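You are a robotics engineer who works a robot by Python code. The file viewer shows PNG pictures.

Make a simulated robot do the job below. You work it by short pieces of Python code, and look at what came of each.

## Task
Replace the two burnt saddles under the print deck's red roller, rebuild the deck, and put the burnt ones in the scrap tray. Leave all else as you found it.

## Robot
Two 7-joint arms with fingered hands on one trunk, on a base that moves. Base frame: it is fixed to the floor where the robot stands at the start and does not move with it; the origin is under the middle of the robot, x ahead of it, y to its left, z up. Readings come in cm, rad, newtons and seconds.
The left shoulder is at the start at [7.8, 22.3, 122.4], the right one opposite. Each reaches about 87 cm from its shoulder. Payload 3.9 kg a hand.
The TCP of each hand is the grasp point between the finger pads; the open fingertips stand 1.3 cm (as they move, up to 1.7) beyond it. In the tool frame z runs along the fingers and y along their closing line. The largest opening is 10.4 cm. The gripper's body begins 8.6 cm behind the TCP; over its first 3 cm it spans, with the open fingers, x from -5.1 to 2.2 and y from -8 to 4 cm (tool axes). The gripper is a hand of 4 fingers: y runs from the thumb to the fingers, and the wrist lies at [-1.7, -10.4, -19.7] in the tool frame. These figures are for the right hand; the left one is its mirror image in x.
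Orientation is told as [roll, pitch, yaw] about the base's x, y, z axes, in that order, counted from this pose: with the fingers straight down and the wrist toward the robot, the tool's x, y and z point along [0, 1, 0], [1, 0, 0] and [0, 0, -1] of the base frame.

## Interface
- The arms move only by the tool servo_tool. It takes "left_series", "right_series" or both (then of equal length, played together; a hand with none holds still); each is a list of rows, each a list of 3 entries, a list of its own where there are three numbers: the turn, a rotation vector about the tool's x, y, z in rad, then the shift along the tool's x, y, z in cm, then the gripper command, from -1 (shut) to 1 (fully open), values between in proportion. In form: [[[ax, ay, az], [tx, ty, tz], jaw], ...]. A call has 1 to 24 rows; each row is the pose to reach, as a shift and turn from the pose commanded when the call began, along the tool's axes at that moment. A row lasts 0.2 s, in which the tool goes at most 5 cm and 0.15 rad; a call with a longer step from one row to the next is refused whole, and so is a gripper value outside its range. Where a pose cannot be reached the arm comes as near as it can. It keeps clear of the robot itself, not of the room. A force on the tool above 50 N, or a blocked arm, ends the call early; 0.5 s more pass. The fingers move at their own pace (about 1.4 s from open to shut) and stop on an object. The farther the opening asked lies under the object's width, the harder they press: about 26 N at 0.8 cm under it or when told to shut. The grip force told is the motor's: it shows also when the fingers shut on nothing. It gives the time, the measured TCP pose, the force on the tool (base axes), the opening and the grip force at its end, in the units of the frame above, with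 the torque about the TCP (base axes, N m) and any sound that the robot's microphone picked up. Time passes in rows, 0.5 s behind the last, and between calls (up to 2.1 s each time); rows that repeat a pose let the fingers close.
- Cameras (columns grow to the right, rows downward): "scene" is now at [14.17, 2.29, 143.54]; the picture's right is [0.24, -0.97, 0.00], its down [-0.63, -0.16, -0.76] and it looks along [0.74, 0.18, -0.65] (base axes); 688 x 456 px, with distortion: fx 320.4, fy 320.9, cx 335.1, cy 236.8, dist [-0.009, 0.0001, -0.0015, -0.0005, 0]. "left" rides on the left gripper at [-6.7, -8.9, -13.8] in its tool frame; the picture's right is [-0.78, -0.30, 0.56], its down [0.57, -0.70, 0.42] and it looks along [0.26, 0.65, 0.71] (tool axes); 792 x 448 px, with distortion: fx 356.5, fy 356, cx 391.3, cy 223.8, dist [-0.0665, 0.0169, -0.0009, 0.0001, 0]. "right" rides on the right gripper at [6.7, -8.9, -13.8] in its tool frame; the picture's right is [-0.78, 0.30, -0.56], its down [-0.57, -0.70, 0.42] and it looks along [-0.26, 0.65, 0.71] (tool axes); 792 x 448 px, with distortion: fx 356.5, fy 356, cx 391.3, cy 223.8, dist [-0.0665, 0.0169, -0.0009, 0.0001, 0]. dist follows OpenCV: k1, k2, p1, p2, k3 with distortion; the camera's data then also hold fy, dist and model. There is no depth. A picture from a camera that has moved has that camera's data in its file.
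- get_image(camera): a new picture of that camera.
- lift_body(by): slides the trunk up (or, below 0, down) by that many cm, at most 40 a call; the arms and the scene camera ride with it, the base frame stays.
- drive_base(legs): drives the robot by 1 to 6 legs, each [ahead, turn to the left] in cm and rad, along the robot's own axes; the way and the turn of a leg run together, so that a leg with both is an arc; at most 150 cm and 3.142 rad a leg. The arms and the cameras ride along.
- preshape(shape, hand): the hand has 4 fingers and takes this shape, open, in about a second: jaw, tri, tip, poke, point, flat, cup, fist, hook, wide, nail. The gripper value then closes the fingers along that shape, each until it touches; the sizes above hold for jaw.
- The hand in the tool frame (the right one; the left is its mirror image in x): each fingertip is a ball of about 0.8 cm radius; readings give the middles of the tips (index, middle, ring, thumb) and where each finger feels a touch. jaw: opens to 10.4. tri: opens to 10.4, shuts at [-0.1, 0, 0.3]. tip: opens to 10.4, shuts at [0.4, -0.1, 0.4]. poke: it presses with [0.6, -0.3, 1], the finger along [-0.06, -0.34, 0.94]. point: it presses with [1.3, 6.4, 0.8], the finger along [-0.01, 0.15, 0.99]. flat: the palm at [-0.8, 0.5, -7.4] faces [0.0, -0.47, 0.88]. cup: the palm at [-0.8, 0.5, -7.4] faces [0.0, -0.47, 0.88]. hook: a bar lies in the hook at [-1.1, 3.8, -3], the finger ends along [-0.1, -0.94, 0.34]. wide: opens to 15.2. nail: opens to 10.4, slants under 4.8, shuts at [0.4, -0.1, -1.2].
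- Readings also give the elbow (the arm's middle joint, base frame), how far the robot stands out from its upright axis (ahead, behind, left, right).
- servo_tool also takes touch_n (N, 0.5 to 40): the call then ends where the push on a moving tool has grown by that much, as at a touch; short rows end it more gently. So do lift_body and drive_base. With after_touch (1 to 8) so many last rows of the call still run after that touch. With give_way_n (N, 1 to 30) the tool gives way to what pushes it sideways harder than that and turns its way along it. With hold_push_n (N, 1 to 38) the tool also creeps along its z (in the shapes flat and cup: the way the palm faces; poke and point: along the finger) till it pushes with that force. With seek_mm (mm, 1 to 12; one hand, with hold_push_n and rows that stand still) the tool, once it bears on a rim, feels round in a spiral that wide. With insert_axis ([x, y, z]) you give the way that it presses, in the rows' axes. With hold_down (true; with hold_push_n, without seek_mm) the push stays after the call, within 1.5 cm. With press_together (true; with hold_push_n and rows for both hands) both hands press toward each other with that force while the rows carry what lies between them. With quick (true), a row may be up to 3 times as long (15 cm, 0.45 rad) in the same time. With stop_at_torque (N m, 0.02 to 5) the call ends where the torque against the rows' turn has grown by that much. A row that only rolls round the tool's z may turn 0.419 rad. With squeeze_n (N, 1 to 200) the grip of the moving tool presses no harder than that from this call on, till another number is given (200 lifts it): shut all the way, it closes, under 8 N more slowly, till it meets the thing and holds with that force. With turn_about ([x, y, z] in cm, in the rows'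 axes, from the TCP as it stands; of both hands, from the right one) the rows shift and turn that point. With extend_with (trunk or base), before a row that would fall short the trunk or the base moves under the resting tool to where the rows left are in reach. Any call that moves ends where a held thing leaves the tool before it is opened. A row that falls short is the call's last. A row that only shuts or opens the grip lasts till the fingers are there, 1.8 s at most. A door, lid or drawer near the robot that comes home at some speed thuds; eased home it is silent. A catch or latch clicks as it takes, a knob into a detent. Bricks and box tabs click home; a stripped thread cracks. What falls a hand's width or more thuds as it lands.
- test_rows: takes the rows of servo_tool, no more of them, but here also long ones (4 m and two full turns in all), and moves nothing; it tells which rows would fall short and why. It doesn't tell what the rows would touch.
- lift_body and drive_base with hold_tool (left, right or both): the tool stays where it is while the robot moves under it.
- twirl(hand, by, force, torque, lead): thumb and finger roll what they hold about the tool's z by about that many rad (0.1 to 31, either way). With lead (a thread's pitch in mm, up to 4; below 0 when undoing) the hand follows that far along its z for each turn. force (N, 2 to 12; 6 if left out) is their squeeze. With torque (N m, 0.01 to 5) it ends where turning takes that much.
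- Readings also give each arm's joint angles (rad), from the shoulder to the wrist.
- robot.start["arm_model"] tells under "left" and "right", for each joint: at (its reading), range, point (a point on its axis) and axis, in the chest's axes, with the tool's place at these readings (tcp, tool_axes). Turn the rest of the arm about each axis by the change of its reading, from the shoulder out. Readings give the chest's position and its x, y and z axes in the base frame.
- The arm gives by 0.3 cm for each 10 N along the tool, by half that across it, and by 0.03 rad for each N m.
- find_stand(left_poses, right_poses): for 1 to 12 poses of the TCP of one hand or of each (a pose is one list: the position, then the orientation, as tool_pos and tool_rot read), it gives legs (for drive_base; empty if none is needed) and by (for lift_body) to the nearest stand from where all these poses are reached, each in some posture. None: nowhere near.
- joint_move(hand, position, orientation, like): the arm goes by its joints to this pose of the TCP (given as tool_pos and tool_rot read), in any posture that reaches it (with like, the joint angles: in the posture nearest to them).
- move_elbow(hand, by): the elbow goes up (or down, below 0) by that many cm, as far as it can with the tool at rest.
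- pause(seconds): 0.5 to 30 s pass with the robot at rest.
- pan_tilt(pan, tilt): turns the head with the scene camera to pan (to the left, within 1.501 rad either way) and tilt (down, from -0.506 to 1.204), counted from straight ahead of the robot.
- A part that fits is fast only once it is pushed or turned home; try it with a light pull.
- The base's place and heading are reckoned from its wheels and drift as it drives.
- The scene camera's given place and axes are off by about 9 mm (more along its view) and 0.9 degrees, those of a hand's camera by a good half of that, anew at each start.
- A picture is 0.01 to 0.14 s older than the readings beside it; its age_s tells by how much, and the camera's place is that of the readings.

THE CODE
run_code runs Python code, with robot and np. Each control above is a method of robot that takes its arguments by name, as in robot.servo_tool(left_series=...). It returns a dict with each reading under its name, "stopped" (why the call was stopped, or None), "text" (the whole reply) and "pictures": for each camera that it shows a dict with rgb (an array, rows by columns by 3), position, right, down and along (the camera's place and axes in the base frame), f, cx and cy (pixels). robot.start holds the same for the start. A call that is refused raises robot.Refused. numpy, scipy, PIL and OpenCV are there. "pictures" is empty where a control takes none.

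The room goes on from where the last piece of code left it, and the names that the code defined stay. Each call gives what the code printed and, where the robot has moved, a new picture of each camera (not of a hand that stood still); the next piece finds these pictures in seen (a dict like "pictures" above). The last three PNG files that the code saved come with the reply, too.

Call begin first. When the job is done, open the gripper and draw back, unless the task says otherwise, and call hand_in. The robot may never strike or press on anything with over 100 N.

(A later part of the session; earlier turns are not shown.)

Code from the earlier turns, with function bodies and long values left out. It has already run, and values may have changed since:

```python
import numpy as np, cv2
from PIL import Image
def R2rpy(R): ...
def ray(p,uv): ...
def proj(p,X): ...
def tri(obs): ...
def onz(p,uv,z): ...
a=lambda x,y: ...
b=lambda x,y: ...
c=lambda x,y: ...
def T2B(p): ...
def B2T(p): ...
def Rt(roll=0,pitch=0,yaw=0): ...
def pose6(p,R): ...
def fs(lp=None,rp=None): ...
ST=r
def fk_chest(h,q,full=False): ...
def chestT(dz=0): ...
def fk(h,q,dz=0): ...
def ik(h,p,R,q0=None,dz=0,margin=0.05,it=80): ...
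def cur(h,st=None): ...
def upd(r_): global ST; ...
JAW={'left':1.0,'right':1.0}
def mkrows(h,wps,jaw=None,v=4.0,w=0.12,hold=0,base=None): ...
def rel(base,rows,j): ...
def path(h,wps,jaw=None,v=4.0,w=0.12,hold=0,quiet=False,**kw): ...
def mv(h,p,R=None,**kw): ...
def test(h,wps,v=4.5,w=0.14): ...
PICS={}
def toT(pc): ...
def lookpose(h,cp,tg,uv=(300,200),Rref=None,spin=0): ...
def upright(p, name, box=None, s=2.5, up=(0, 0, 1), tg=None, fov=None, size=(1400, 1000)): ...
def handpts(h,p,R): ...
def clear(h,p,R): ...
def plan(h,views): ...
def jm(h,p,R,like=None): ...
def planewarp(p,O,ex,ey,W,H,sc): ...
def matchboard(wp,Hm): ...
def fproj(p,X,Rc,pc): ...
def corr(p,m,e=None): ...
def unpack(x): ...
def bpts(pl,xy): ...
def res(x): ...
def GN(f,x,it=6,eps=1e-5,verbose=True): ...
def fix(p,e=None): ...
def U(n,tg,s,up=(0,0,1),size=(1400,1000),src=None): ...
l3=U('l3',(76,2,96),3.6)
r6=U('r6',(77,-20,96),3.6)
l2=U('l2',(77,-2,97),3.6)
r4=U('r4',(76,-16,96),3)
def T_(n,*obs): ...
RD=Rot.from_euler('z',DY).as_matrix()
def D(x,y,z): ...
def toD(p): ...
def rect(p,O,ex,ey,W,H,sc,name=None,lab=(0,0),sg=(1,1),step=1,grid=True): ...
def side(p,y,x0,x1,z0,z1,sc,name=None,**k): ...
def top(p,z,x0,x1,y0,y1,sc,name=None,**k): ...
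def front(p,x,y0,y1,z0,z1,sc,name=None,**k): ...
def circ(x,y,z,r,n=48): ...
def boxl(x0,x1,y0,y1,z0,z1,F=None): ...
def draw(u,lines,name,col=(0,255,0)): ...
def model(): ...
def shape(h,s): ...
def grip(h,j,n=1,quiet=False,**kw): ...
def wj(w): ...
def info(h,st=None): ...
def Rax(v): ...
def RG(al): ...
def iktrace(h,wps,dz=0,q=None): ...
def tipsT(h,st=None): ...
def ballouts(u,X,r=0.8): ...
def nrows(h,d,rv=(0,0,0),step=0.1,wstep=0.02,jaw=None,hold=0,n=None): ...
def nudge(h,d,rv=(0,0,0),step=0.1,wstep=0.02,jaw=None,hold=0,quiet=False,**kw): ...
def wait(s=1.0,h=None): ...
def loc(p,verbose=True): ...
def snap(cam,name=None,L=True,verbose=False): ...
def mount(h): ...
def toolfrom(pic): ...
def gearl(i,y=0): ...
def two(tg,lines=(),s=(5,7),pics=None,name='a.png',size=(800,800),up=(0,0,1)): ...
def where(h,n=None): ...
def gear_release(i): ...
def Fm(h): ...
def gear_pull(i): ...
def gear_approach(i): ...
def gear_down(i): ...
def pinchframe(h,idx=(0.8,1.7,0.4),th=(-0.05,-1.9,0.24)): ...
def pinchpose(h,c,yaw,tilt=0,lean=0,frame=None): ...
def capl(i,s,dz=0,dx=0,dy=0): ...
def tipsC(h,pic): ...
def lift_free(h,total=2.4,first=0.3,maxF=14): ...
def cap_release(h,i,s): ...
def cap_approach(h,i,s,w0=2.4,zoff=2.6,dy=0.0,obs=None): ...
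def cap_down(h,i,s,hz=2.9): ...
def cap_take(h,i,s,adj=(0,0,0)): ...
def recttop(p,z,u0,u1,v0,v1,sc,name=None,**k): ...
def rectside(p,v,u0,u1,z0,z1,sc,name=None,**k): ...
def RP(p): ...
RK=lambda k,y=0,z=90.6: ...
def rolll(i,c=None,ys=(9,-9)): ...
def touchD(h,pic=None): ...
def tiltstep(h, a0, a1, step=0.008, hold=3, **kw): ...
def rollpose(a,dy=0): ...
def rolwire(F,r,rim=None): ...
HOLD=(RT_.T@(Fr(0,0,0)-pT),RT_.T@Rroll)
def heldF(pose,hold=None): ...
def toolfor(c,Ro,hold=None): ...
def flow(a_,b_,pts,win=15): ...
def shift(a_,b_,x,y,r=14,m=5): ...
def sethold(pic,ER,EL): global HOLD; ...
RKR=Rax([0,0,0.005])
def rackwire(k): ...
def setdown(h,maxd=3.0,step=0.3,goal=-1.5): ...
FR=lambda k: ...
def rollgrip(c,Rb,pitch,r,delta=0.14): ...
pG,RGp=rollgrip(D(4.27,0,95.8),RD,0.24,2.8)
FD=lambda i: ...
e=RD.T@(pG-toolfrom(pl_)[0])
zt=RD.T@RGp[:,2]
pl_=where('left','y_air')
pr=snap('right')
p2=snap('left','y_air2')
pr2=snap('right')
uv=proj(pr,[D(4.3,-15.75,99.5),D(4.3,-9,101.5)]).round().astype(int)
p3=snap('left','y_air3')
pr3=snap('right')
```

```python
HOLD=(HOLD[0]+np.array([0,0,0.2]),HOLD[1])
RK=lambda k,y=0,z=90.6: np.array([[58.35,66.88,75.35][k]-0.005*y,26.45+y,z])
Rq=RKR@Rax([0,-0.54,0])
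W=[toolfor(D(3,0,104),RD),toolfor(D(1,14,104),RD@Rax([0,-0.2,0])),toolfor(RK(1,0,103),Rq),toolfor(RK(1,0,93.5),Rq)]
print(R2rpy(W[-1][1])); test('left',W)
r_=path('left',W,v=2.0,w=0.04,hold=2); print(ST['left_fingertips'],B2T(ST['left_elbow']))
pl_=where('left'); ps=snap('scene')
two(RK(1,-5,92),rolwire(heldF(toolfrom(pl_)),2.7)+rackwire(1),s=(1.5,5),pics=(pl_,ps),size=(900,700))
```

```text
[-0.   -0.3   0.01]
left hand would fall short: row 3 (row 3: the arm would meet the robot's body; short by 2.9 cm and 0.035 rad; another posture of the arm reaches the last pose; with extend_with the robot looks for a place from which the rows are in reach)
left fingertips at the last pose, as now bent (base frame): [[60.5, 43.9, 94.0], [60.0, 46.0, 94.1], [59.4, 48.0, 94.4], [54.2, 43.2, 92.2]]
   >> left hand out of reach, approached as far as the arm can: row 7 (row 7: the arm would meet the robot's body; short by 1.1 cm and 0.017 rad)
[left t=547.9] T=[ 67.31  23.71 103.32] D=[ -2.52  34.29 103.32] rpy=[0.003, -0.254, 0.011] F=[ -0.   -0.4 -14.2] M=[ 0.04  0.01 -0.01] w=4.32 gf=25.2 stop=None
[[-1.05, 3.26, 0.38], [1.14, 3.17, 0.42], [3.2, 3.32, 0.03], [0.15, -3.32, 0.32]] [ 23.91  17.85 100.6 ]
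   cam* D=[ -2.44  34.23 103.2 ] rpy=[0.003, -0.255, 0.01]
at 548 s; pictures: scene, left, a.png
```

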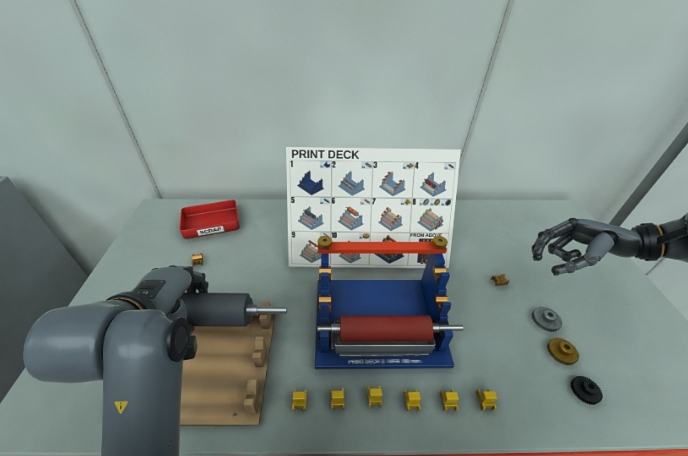

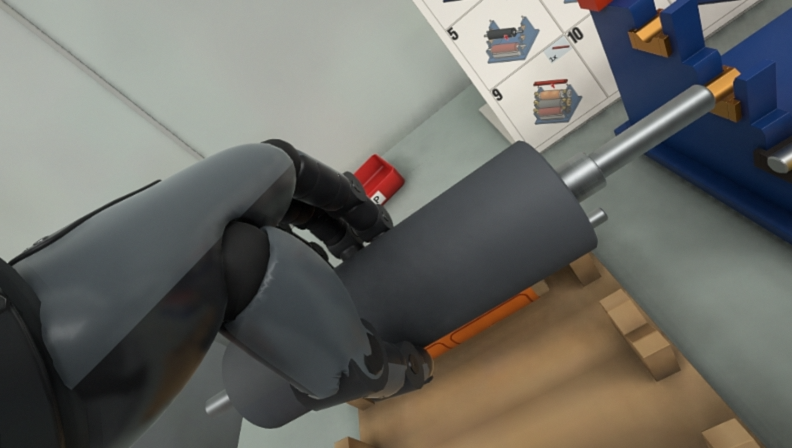

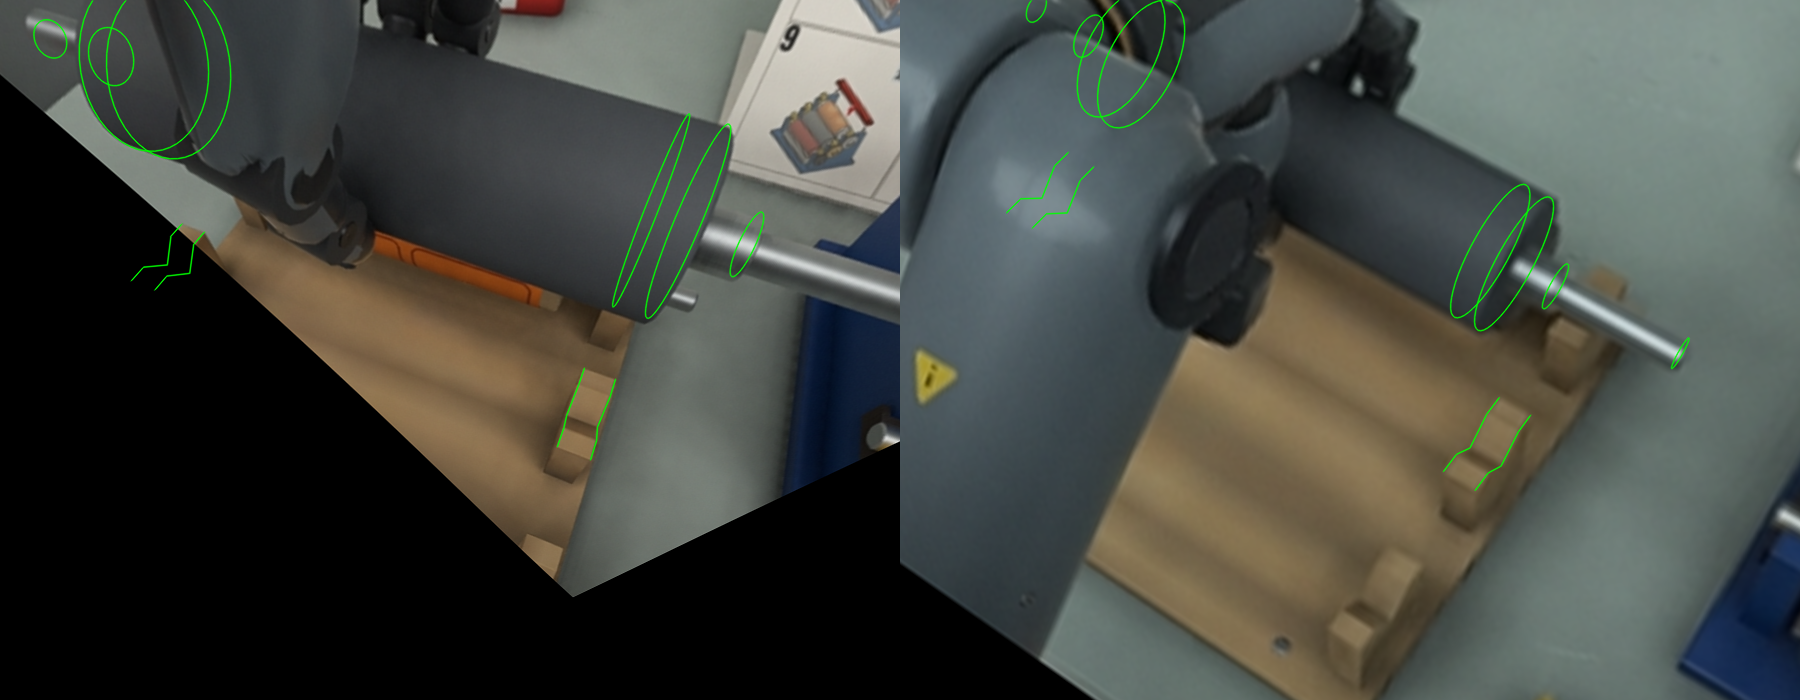

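```python
print(ST['left_joint angles'])
upd(robot.move_elbow(hand='left',by=10)); info('left'); print(ST['left_joint angles'],B2T(ST['left_elbow']))
W=[toolfor(RK(1,0,101),Rq),toolfor(RK(1,0,93.5),Rq),toolfor(RK(1,0,90),Rq)]
test('left',W)
```

```text
[-0.288, -0.129, -0.199, 2.51, -0.182, -1.347, -0.035]
   >> left hand out of reach, approached as far as the arm can: row 1
[left t=548.5] T=[ 67.41  23.46 103.26] D=[ -2.43  34.04 103.26] rpy=[0.002, -0.256, 0.009] F=[  0.3   0.1 -16.1] M=[ 0.01 -0.    0.01] w=4.32 gf=26.0 stop=None
[-0.286, -0.127, -0.201, 2.51, -0.182, -1.347, -0.033] [ 24.04  17.93 100.8 ]
left hand would fall short: row 1 (row 1: the arm would meet the robot's body; short by 3.3 cm and 0.035 rad; another posture of the arm reaches the last pose; with extend_with the robot looks for a place from which the rows are in reach)
left fingertips at the last pose, as now bent (base frame): [[60.4, 43.7, 90.6], [59.8, 45.8, 90.6], [59.2, 47.8, 91.0], [54.1, 43.0, 88.7]]
at 549 s; pictures: scene
```

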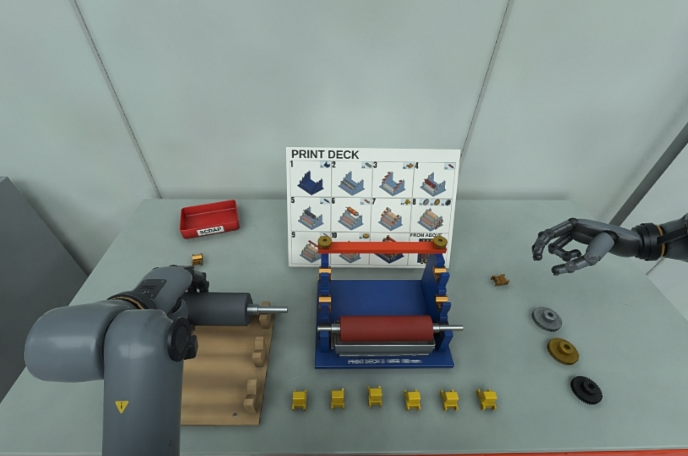

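```python
W=[toolfor((73,13,104.5),RD@Rax([0,-0.3,0]))]
test('left',W); path('left',W,v=2,w=0.04,hold=1); print(ST['left_joint angles'],B2T(ST['left_elbow']))
upd(robot.move_elbow(hand='left',by=-2)); print(ST['left_joint angles'],B2T(ST['left_elbow']))
q=np.array(ST['left_joint angles']); P_,R_,pts,axs=fk_chest('left',q,True)
J=np.vstack([np.cross(axs,P_-pts).T/30,axs.T]); n_=np.linalg.svd(J)[2][-1]
e0=fk('left',q)[2][3]; e1=fk('left',q+0.05*n_)[2][3]; print(n_,(e1-e0)/0.05)
```

```text
every row is in reach
left fingertips at the last pose, as now bent (base frame): [[70.0, 32.5, 104.3], [69.4, 34.5, 104.3], [68.9, 36.6, 104.7], [63.5, 31.7, 104.0]]
[left t=550.4] T=[ 73.09  12.77 104.57] D=[  3.15  23.3  104.57] rpy=[0.002, -0.064, 0.013] F=[ -0.1  -0.5 -16. ] M=[ 0.03 -0.02  0.  ] w=4.28 gf=26.1 stop=None
[0.173, 0.152, -0.44, 2.234, -0.145, -1.696, 0.492] [ 37.11  24.89 101.19]
[0.171, 0.152, -0.44, 2.236, -0.145, -1.695, 0.49] [ 37.11  24.89 101.19]
[ 0.14  0.64 -0.19  0.1   0.44 -0.03  0.57] [ 4.69 17.55  3.3 ]
at 551 s; pictures: scene, left
```

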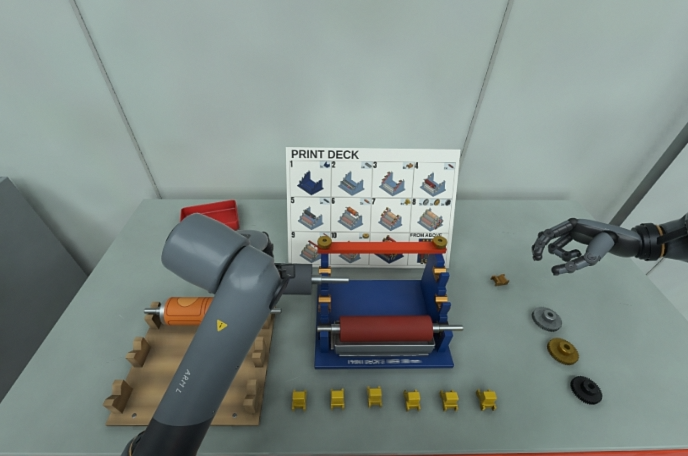

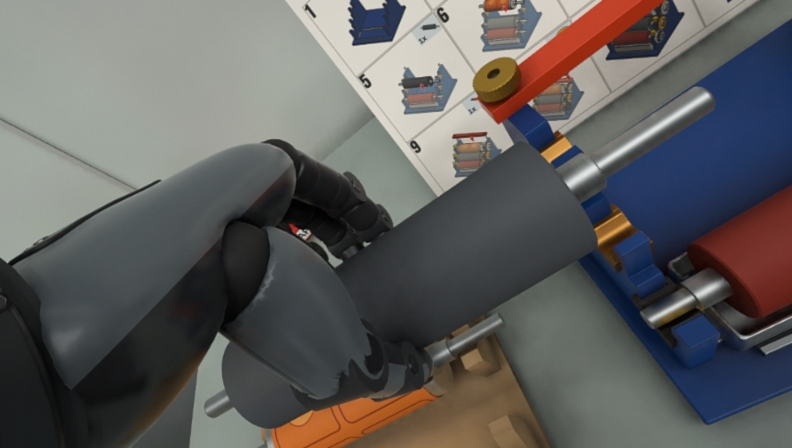

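```python
upd(robot.move_elbow(hand='left',by=14)); info('left'); print(ST['left_joint angles'],B2T(ST['left_elbow']))
def ok(h,wps):
    rows=[];Rp=cur(h)[1]
    for p,R in wps:
        Rp=Rp if R is None else R; rows.append((np.array(p,float),Rp))
    t=robot.test_rows(**{h+'_series':rel(cur(h),rows,JAW[h])})['text']
    if not t.startswith('every row'): print(t.split('\n')[0])
    return t.startswith('every row')
W=[toolfor(RK(1,0,102),Rq),toolfor(RK(1,0,93.5),Rq)]
if ok('left',W+[toolfor(RK(1,0,90),Rq)]):
    r_=path('left',W,v=2.0,w=0.04,hold=2); print(ST['left_fingertips'],B2T(ST['left_elbow']))
    pl_=where('left'); ps=snap('scene')
    two(RK(1,-5,92),rolwire(heldF(toolfrom(pl_)),2.7)+rackwire(1),s=(1.3,5),pics=(pl_,ps),size=(1000,700))
```

```text
[left t=552.6] T=[ 72.94  12.7  104.44] D=[  3.01  23.23 104.44] rpy=[0.0, -0.068, 0.011] F=[  0.2  -0.2 -15.2] M=[ 0.05 -0.02 -0.02] w=4.27 gf=25.7 stop=None
[0.51, 0.963, -0.803, 2.356, 0.377, -1.52, 1.22] [ 43.71  43.53 115.05]
left hand would fall short: row 1 (row 1: the arm would meet the robot's body; short by 1.0 cm and 0.017 rad; another posture of the arm reaches the last pose; with extend_with the robot looks for a place from which the rows are in reach)
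at 553 s; pictures: scene
```

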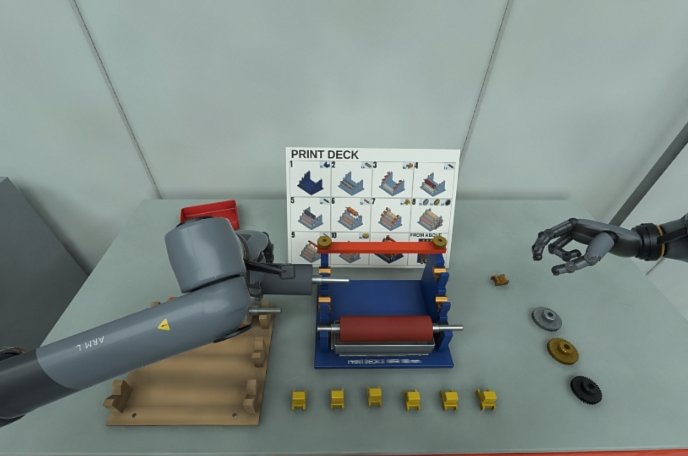

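```python
upd(robot.lift_body(by=8,hold_tool='left')); info('left'); print(ST['left_joint angles'],B2T(ST['left_elbow']),ST['chest position'])
W=[toolfor(RK(1,0,100),Rq),toolfor(RK(1,0,93.5),Rq)]
if ok('left',W+[toolfor(RK(1,0,90),Rq)]):
    r_=path('left',W,v=2.0,w=0.04,hold=2); print(ST['left_fingertips'],B2T(ST['left_elbow']))
    pl_=where('left'); ps=snap('scene')
    two(RK(1,-5,92),rolwire(heldF(toolfrom(pl_)),2.7)+rackwire(1),s=(1.3,5),pics=(pl_,ps),size=(1000,700))
```

```text
[left t=554.5] T=[ 73.08  12.75 104.49] D=[  3.15  23.28 104.49] rpy=[-0.001, -0.065, 0.013] F=[ -0.1  -0.6 -16. ] M=[ 0.07  0.02 -0.02] w=4.28 gf=26.0 stop=None
[0.421, 0.935, -0.937, 2.229, 0.192, -1.349, 1.267] [ 42.08  43.34 120.86] [21.42, 6.28, 136.96]
[left t=558.1] T=[66.91 26.65 93.64] D=[-2.9  37.23 93.64] rpy=[-0.008, -0.299, 0.009] F=[  0.7  -0.2 -14.9] Fm=[ -0.04   0.34 -15.9 ] M=[ 0.05 -0.    0.01] w=4.25 gf=25.6 stop=None
[[-0.97, 3.08, 0.36], [1.1, 3.08, 0.37], [3.15, 3.22, 0.02], [-0.06, -3.46, 0.28]] [ 26.51  48.14 123.57]
   cam D=[-2.89 37.13 93.58] rpy=[-0.006, -0.299, 0.007]
at 558 s; pictures: scene, right, left, a.png
```

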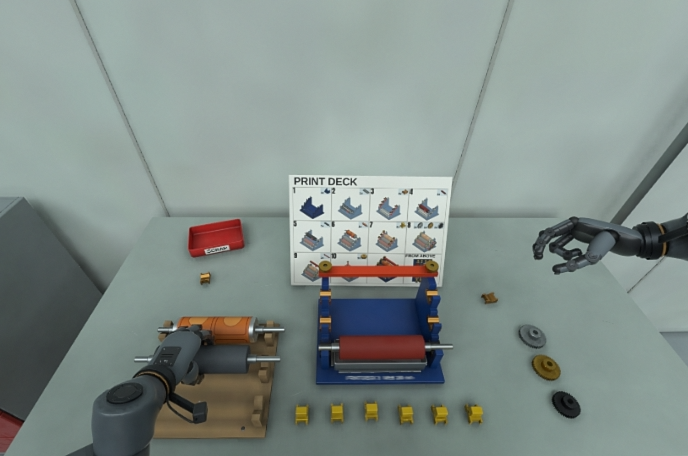

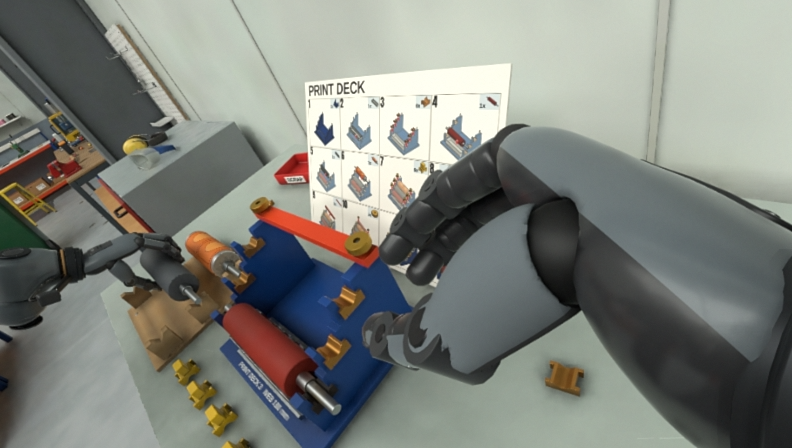

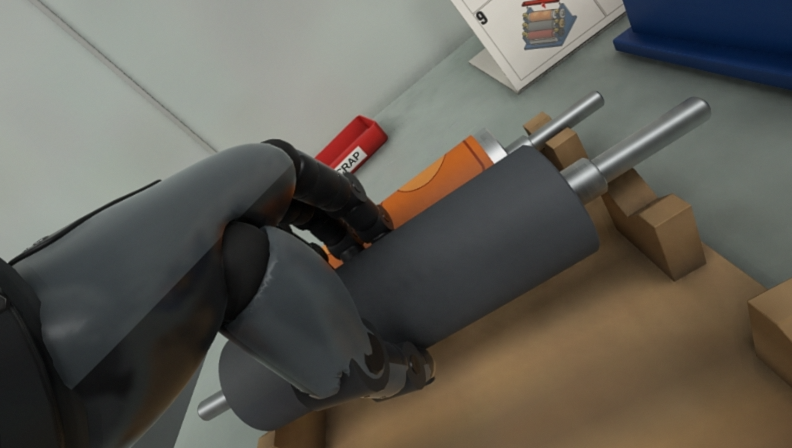

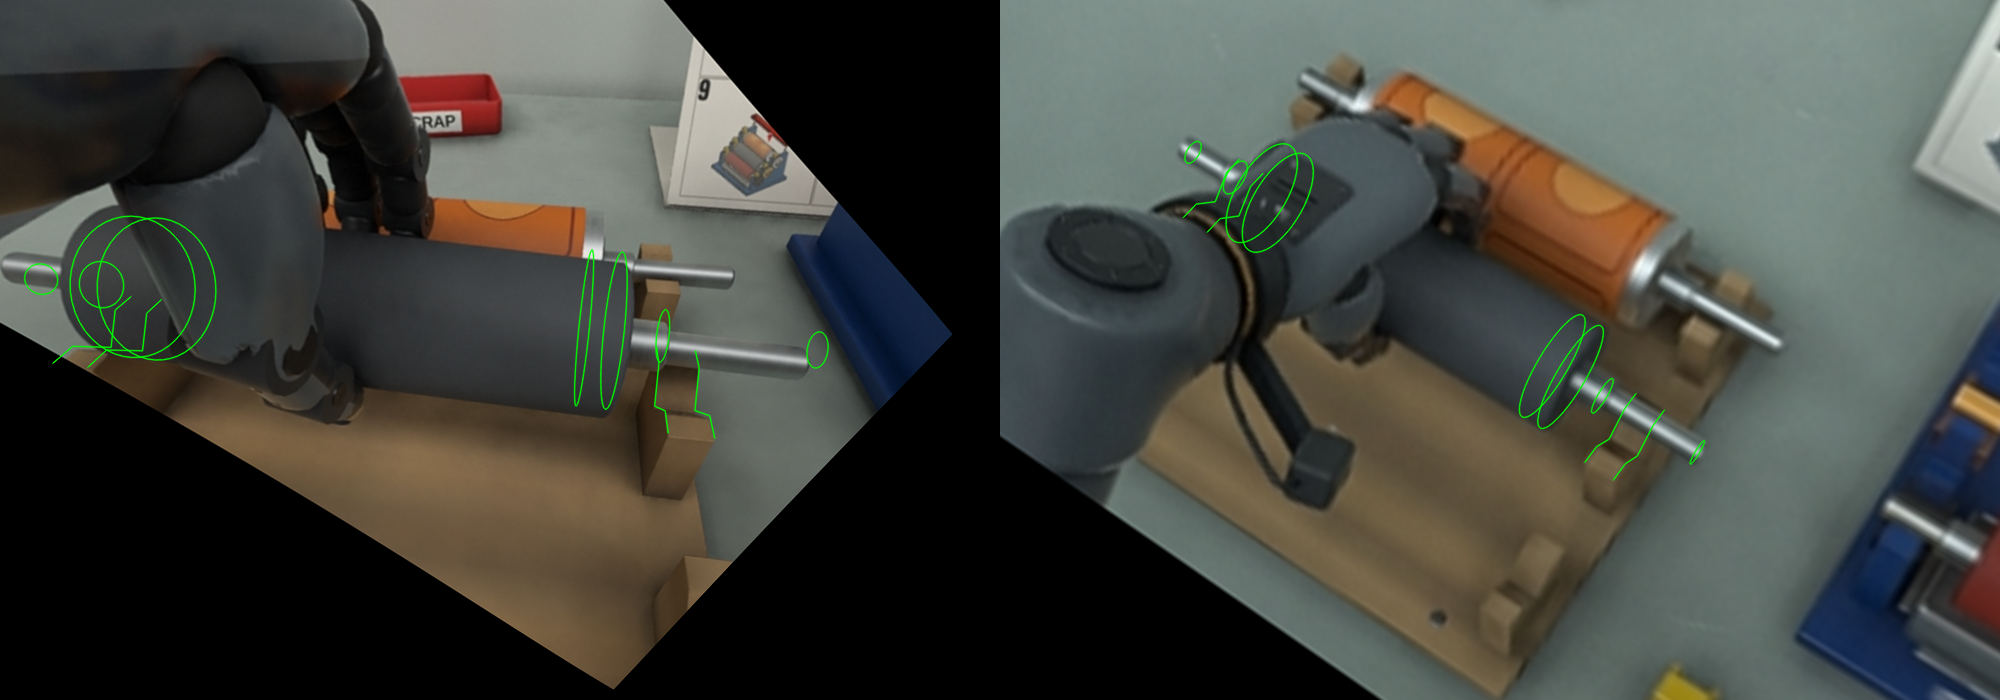

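```python
nudge('left',(0,-0.1,-2.2),rv=(-0.045,0,0),step=0.35,touch_n=5,hold=2)
print(setdown('left',goal=-3))
pl_=where('left'); ps=snap('scene')
two(RK(1,-5,91),rolwire(FR(1),2.7)+rackwire(1),s=(1.3,5),pics=(pl_,ps),size=(1000,700))
```

```text
[left t=560.1] T=[66.81 26.38 91.44] D=[-3.   36.97 91.44] rpy=[-0.046, -0.294, 0.018] F=[ -0.7  -0.1 -16. ] Fm=[  0.16  -0.12 -15.94] M=[0.06 0.02 0.02] w=4.25 gf=26.1 stop=None
[left t=561.2] T=[66.89 26.46 91.21] D=[-2.93 37.04 91.21] rpy=[-0.046, -0.294, 0.018] F=[ -1.    0.6 -15.4] Fm=[ -0.02   0.15 -15.71] M=[ 0.04 -0.02 -0.01] w=4.25 gf=26.3 stop=None
[left t=562.3] T=[67.03 26.39 90.9 ] D=[-2.78 36.98 90.9 ] rpy=[-0.048, -0.294, 0.018] F=[ -0.9  -0.6 -15.5] Fm=[ -0.33  -0.03 -15.81] M=[-0.03 -0.02 -0.03] w=4.25 gf=26.2 stop=None
[left t=563.4] T=[67.   26.48 90.79] D=[-2.82 37.06 90.79] rpy=[-0.05, -0.297, 0.017] F=[ -0.6   0.2 -12.9] Fm=[ -0.13  -0.1  -13.16] M=[ 0.01 -0.05 -0.09] w=4.25 gf=25.5 stop=None
[left t=564.5] T=[66.84 26.45 90.62] D=[-2.97 37.03 90.62] rpy=[-0.048, -0.299, 0.017] F=[ 2.2  2.3 -7. ] Fm=[ 1.58  1.93 -6.98] M=[-0.02 -0.   -0.07] w=4.25 gf=25.8 stop=None
[left t=565.6] T=[66.93 26.4  90.58] D=[-2.88 36.99 90.58] rpy=[-0.046, -0.302, 0.02] F=[ 0.9  2.8 -0.3] Fm=[ 0.37  2.3  -0.85] M=[ 0.02 -0.01 -0.03] w=4.32 gf=26.2 stop=None
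True
   cam D=[-2.88 36.98 90.59] rpy=[-0.045, -0.303, 0.019]
at 566 s; pictures: scene, left, a.png
```

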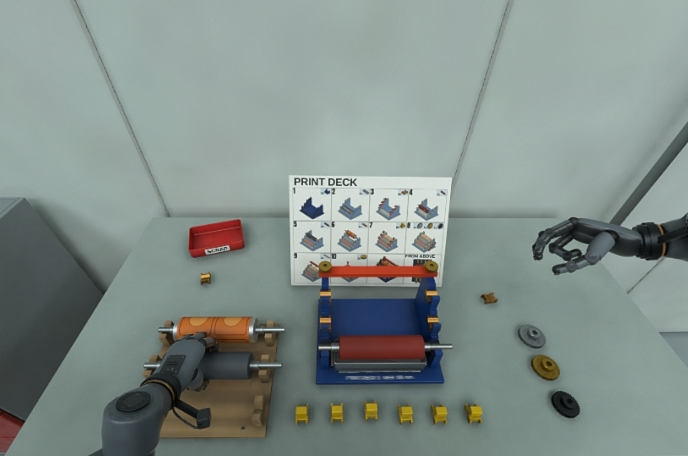

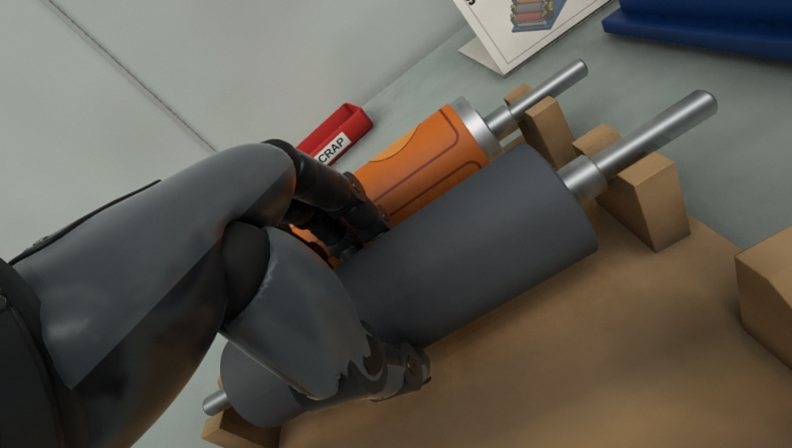

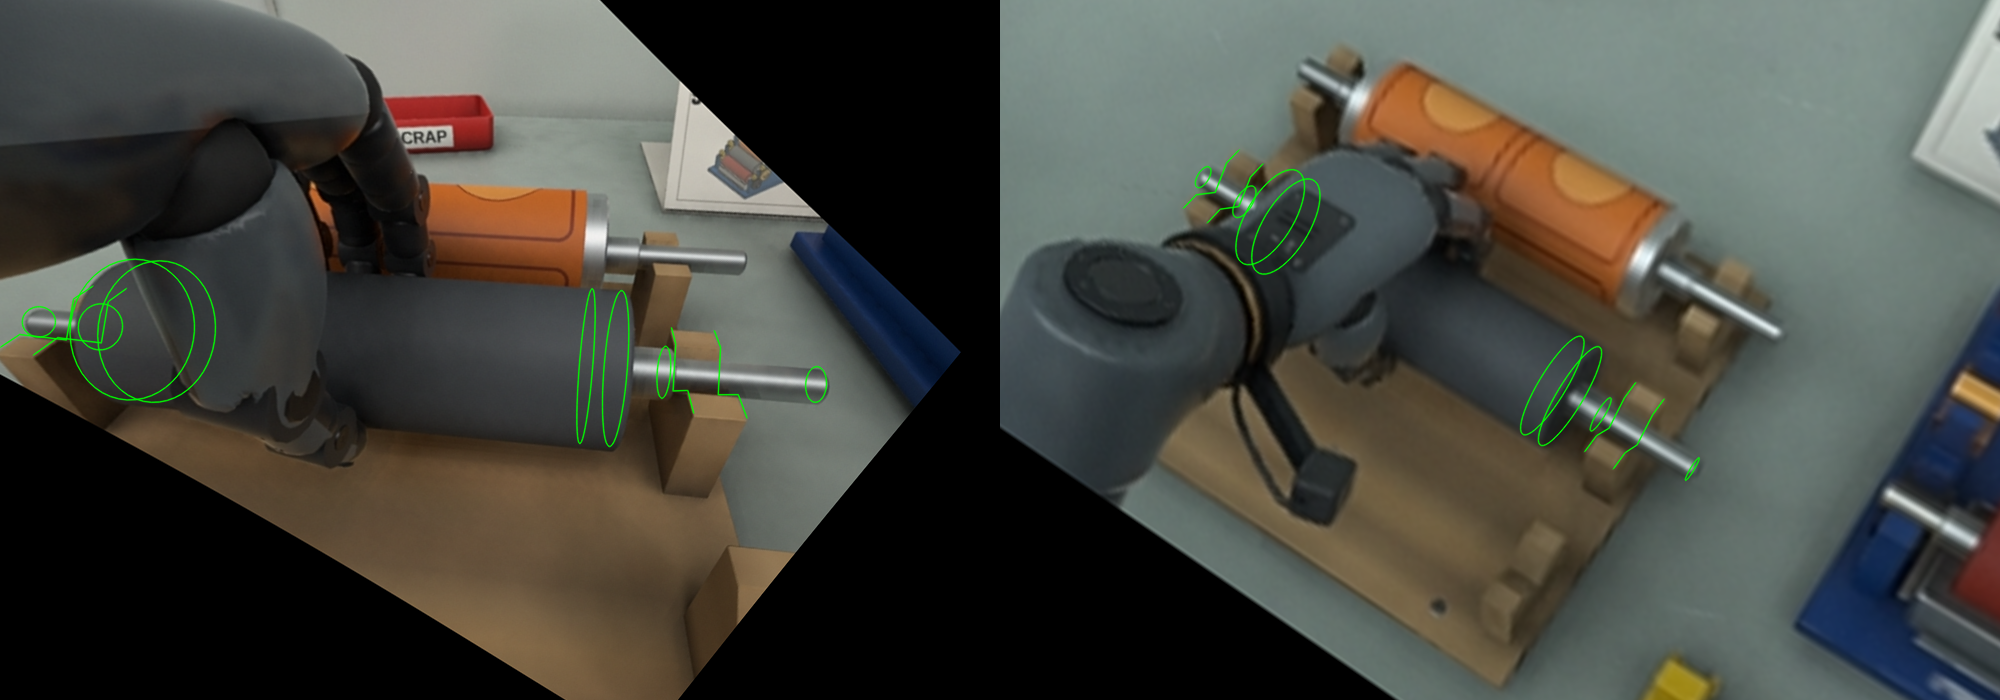

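```python
grip('left',wj(6.1),n=2,quiet=True); zt=RD.T@cur('left')[1][:,2]
nudge('left',-zt*5,step=0.5,touch_n=5)
W=[(RK(1,-4,104),RD@Rt(0,-0.1,0)),(D(0,0,104),RD@Rt(0,0,0)),(D(0,-0.2,98),RD@Rt(0,0,0))]
if ok('left',W): path('left',W,v=3,hold=2,jaw=wj(5.8)); print(B2T(ST['left_elbow']),ST['left_joint angles'])
pl_=where('left','l12'); pr=snap('right','r12',verbose=True)
u1=upright(pr,None,tg=D(0,-9,91),s=7,size=(900,800)); u2=upright(pl_,None,tg=D(0,-9,91),s=3.5,size=(900,800))
Image.fromarray(np.hstack([u1['rgb'],u2['rgb']])).save('a.png')
```

```text
[left t=571.1] T=[65.7  26.53 94.87] D=[-4.12 37.12 94.87] rpy=[-0.046, -0.303, 0.018] F=[1.  0.2 0.4] M=[0.   0.   0.04] w=6.31 gf=0.1 stop=None
[left t=575.8] T=[ 70.12 -10.68  97.97] D=[-0.01 -0.12 97.97] rpy=[-0.002, 0.005, 0.014] F=[-0.5 -0.1  0. ] Fm=[ 0.05 -0.38 -0.3 ] M=[-0.01  0.01  0.  ] w=5.83 gf=0.0 stop=None
[ 49.31  23.99 115.17] [0.684, 0.237, -1.272, 1.695, 0.07, -1.543, 1.477]
   cam* D=[-0.07 -0.18 98.05] rpy=[-0.001, 0.004, 0.013]
  loc right: n=90 rms=0.10 shift=[-0.03  0.08  0.04] rot=[-0.0009, 0.0014, 0.0002]
at 576 s; pictures: scene, left, a.png
```

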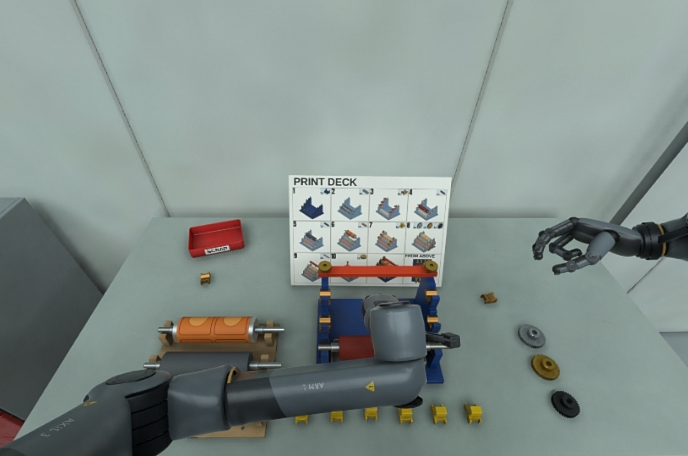

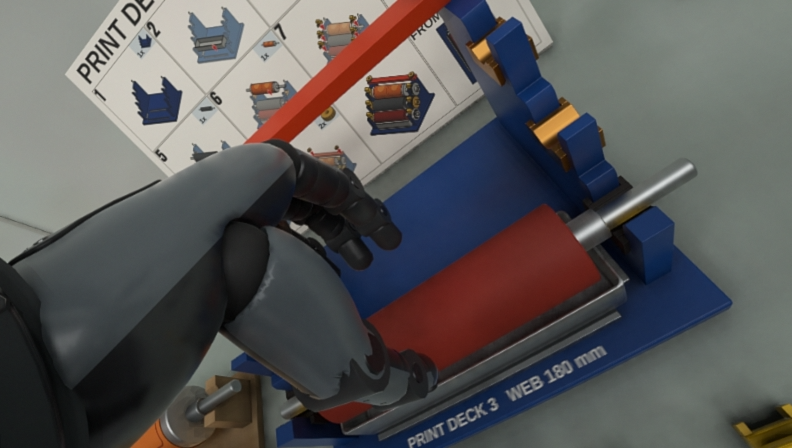

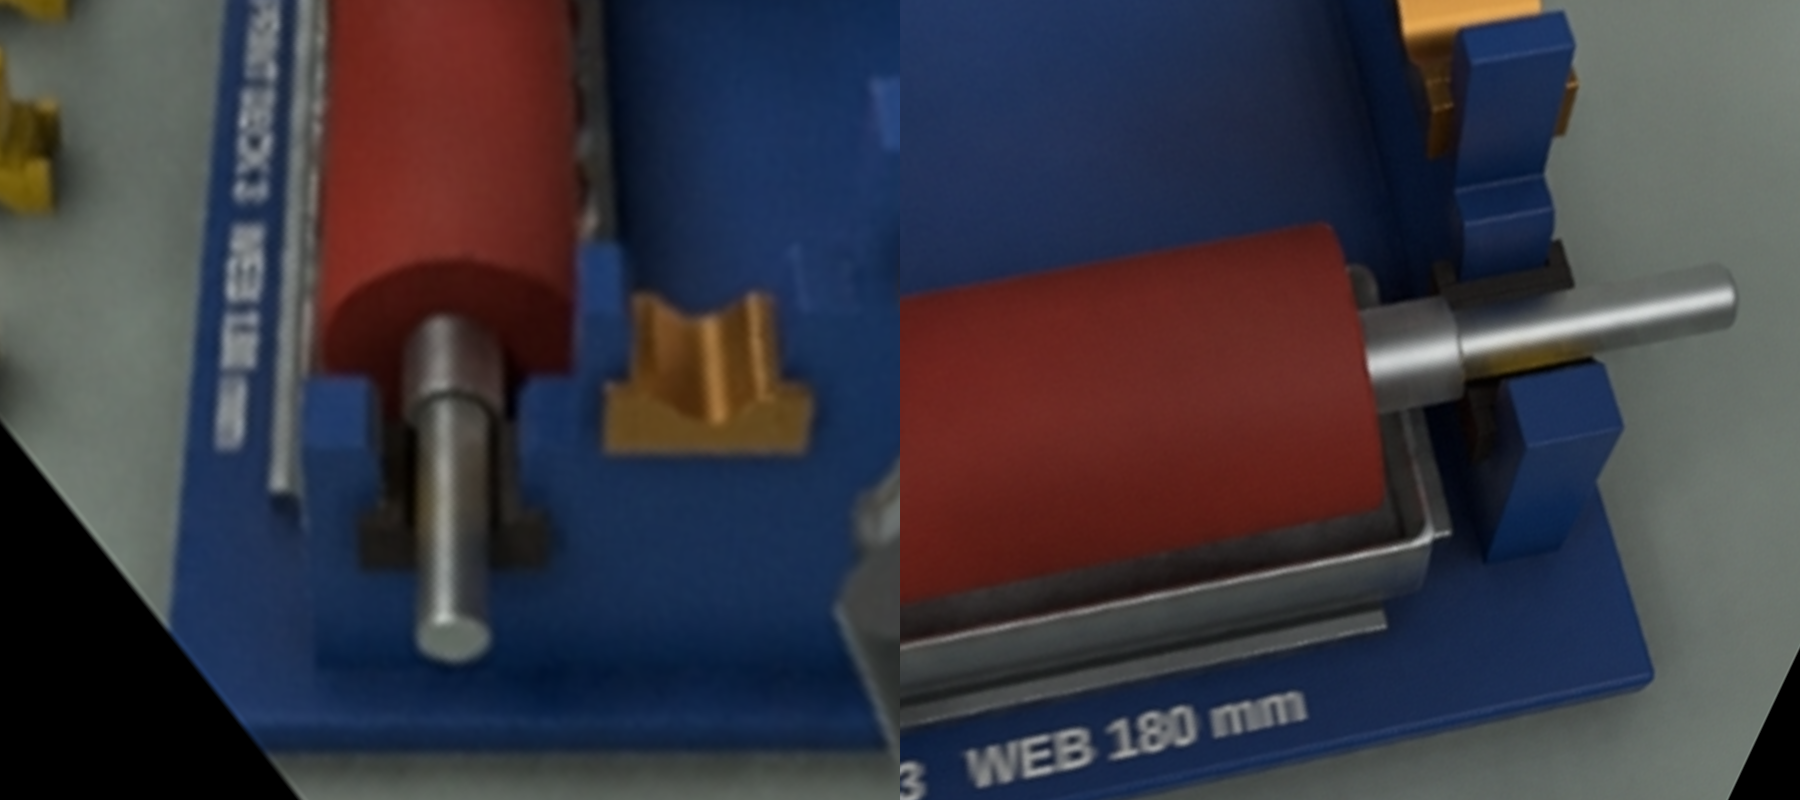

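```python
for n,obs in dict(panR=[(u2,(523,536)),r6(368,799),r4(648,842)],panL=[l3(1053,775),l2(906,882)],panRback=[(u2,(465,268)),r4(748,700)]).items():
    X,e=tri(obs); print(n,toD(X),e)
```

```text
panR [-2.66 -9.72 90.7 ] [3.2, 0.5, 0.7]
panL [-2.59  9.77 90.76] [0.9, 0.8]
panRback [ 2.33 -9.74 91.71] [4.2, 0.9]
at 576 s; pictures: none, as the robot has not moved
```

```python
pG,RGp=rollgrip(D(0,-0.2,92.5),RD,0.0,2.4,delta=0.18)
e=RD.T@(pG-toolfrom(pl_)[0]); print(e)
nudge('left',e+[0,0,1.2],step=0.45,touch_n=3,quiet=True)
nudge('left',(0,0,-1.2),step=0.1,touch_n=3,hold=2); touchD('left')
grip('left',-1,n=7,squeeze_n=200)
pl_=where('left','d_grip'); touchD('left',pl_)
sethold(pl_,D(0,-15.75,92.5),D(0,13.35,92.5)); print(HOLD[0])
for k in range(3):
    nudge('left',(0,0,0.4),step=0.1,hold=2)
nudge('left',(0,0,3),step=0.3,hold=3,touch_n=6); print(ST['left_fingertips'])
pl_=where('left','d_air'); pr=snap('right')
two(D(0,-3,96),rolwire(heldF(toolfrom(pl_)),2.4),s=(4,1.4),size=(900,700))
```

```text
[ 0.07 -0.02 -5.76]
[left t=581.3] T=[ 70.02 -10.77  92.14] D=[-0.11 -0.21 92.14] rpy=[-0.002, 0.005, 0.014] F=[ 0.1 -0.2  0.6] Fm=[ 0.26 -0.32 -0.2 ] M=[ 0.02  0.02 -0.02] w=5.83 gf=0.0 stop=None
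touch []
[left t=583.7] T=[ 70.03 -10.76  92.04] D=[-0.1  -0.2  92.04] rpy=[0.0, 0.002, 0.013] F=[ 2.4 -0.3  0.6] Fm=[ 1.88 -0.31  0.04] M=[ 0.04 -0.08 -0.07] w=4.0 gf=26.0 stop=None
   tips [[-0.93, 2.94, 0.41], [1.06, 3.03, 0.48], [3.2, 3.22, -0.13], [0.0, -2.91, 0.25]]
   cam* D=[ 0.05 -0.23 92.11] rpy=[0.001, 0.002, 0.013]
touch [[2.57, -1.04, 91.86], [2.77, 1.05, 91.34], [2.53, 2.98, 92.11], [-2.35, -0.16, 91.89]]
[ 0.18 -0.05 -0.39]
[left t=585.0] T=[ 70.03 -10.72  92.08] D=[-0.1  -0.16 92.08] rpy=[-0.0, 0.006, 0.01] F=[ 3.1 -1.1 -6.2] Fm=[ 2.43 -1.47 -5.57] M=[-0.01 -0.07 -0.08] w=3.98 gf=26.6 stop=None
[left t=586.3] T=[ 70.27 -10.8   92.73] D=[ 0.14 -0.24 92.73] rpy=[-0.0, 0.007, 0.013] F=[ 0.3  0.8 -9.4] Fm=[ 0.37 -0.4  -9.39] M=[0.01 0.01 0.  ] w=3.93 gf=26.1 stop=None
[left t=588.0] T=[ 70.16 -10.81  93.3 ] D=[ 0.02 -0.25 93.3 ] rpy=[-0.002, 0.004, 0.013] F=[ 1.3 -0.6 -9.1] Fm=[-0.15  0.23 -9.13] M=[0.01 0.04 0.  ] w=3.93 gf=26.0 stop=None
[left t=591.3] T=[ 69.97 -10.72  96.39] D=[-0.16 -0.16 96.39] rpy=[0.0, 0.007, 0.012] F=[-0.1 -0.6 -9.6] Fm=[ 0.14  0.09 -9.21] M=[-0.    0.02  0.03] w=3.87 gf=26.2 stop=None
[[-0.93, 2.94, 0.41], [1.12, 2.92, 0.42], [3.2, 3.04, 0.03], [0.0, -2.91, 0.25]]
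   cam* D=[-0.06 -0.15 96.42] rpy=[-0.001, 0.006, 0.013]
at 591 s; pictures: scene, left, a.png
```

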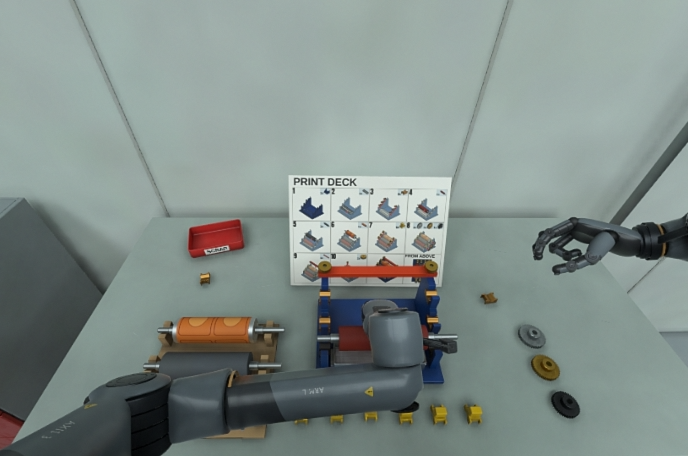

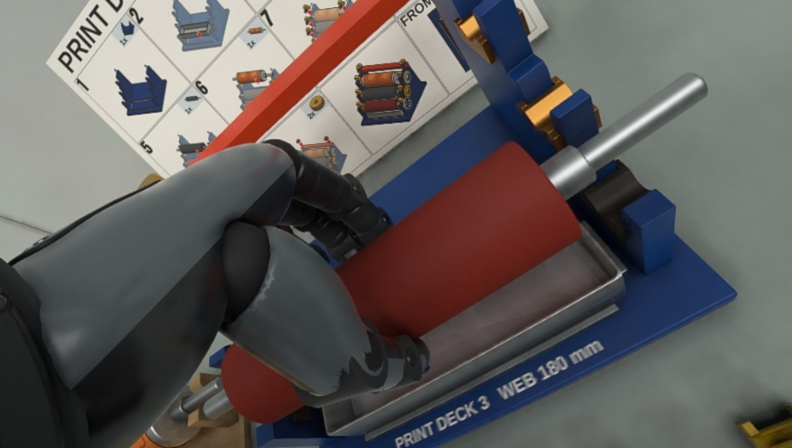

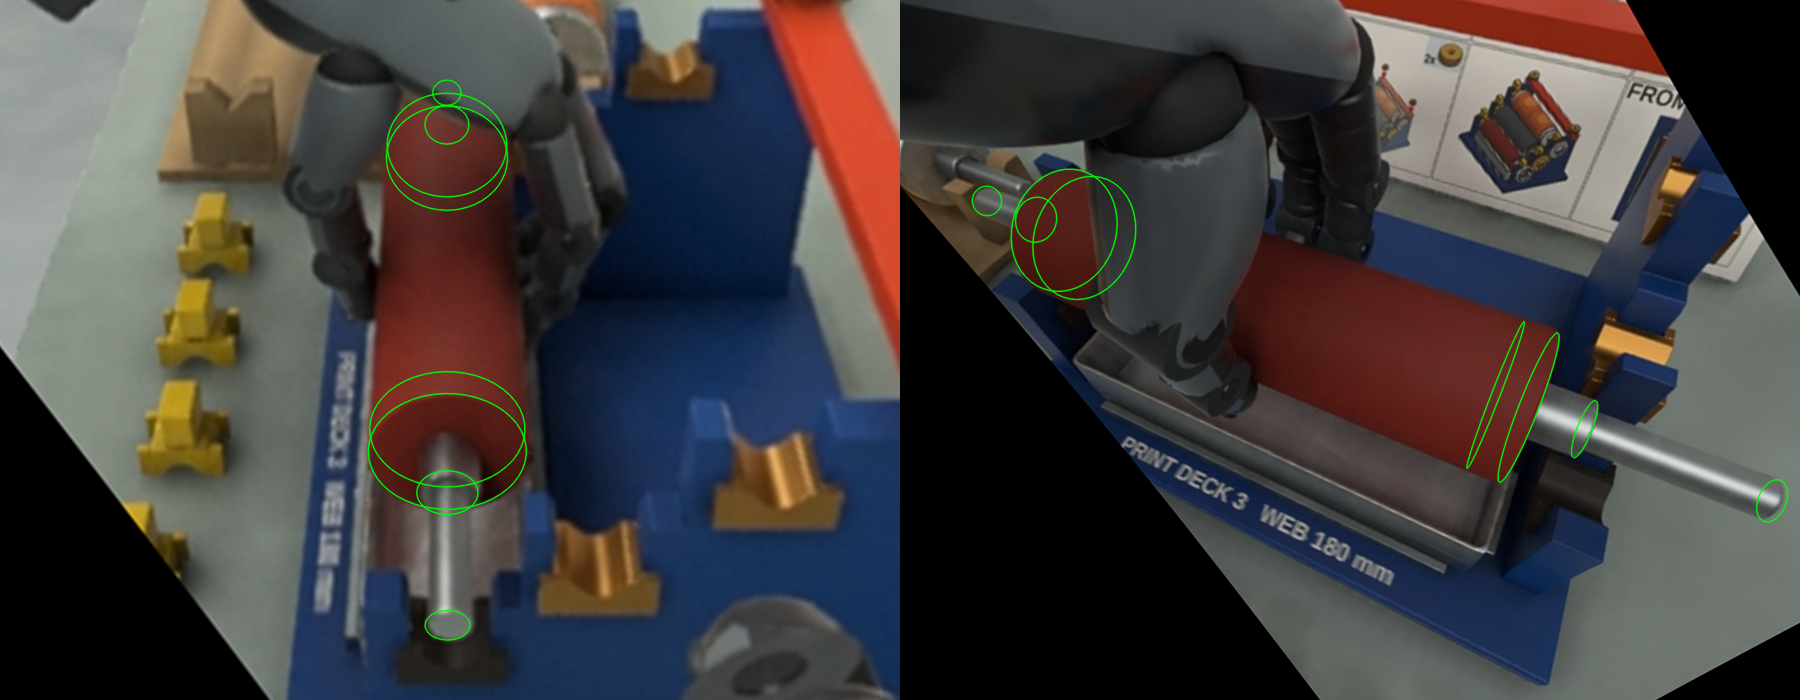

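```python
Rq=RKR@Rax([0,-0.12,0])
W=[toolfor(D(-1,0,98),RD),toolfor((62,-8,98),RD),toolfor((60,14,97),Rq),toolfor(RK(0,0,96),Rq),toolfor(RK(0,0,93),Rq)]
if ok('left',W+[toolfor(RK(0,0,90),Rq)]):
    r_=path('left',W,v=2.2,w=0.04,hold=2); print(ST['left_fingertips'],B2T(ST['left_elbow']))
    pl_=where('left'); ps=snap('scene')
    two(RK(0,-5,92),rolwire(heldF(toolfrom(pl_)),2.4)+rackwire(0),s=(1.3,5),pics=(pl_,ps),size=(1000,700))
```

```text
[left t=597.3] T=[58.4  26.22 92.65] D=[-11.42  36.88  92.65] rpy=[0.003, -0.115, 0.009] F=[ 0.2  0.3 -8.9] Fm=[ 0.07  0.13 -9.59] M=[ 0.03 -0.03  0.01] w=3.84 gf=26.1 stop=None
[[-0.89, 2.86, 0.37], [1.12, 2.92, 0.42], [3.21, 2.97, 0.08], [0.03, -2.95, 0.28]] [ 31.68  51.03 132.47]
   cam D=[-11.49  36.83  92.47] rpy=[0.002, -0.114, 0.008]
at 597 s; pictures: scene, left, a.png
```

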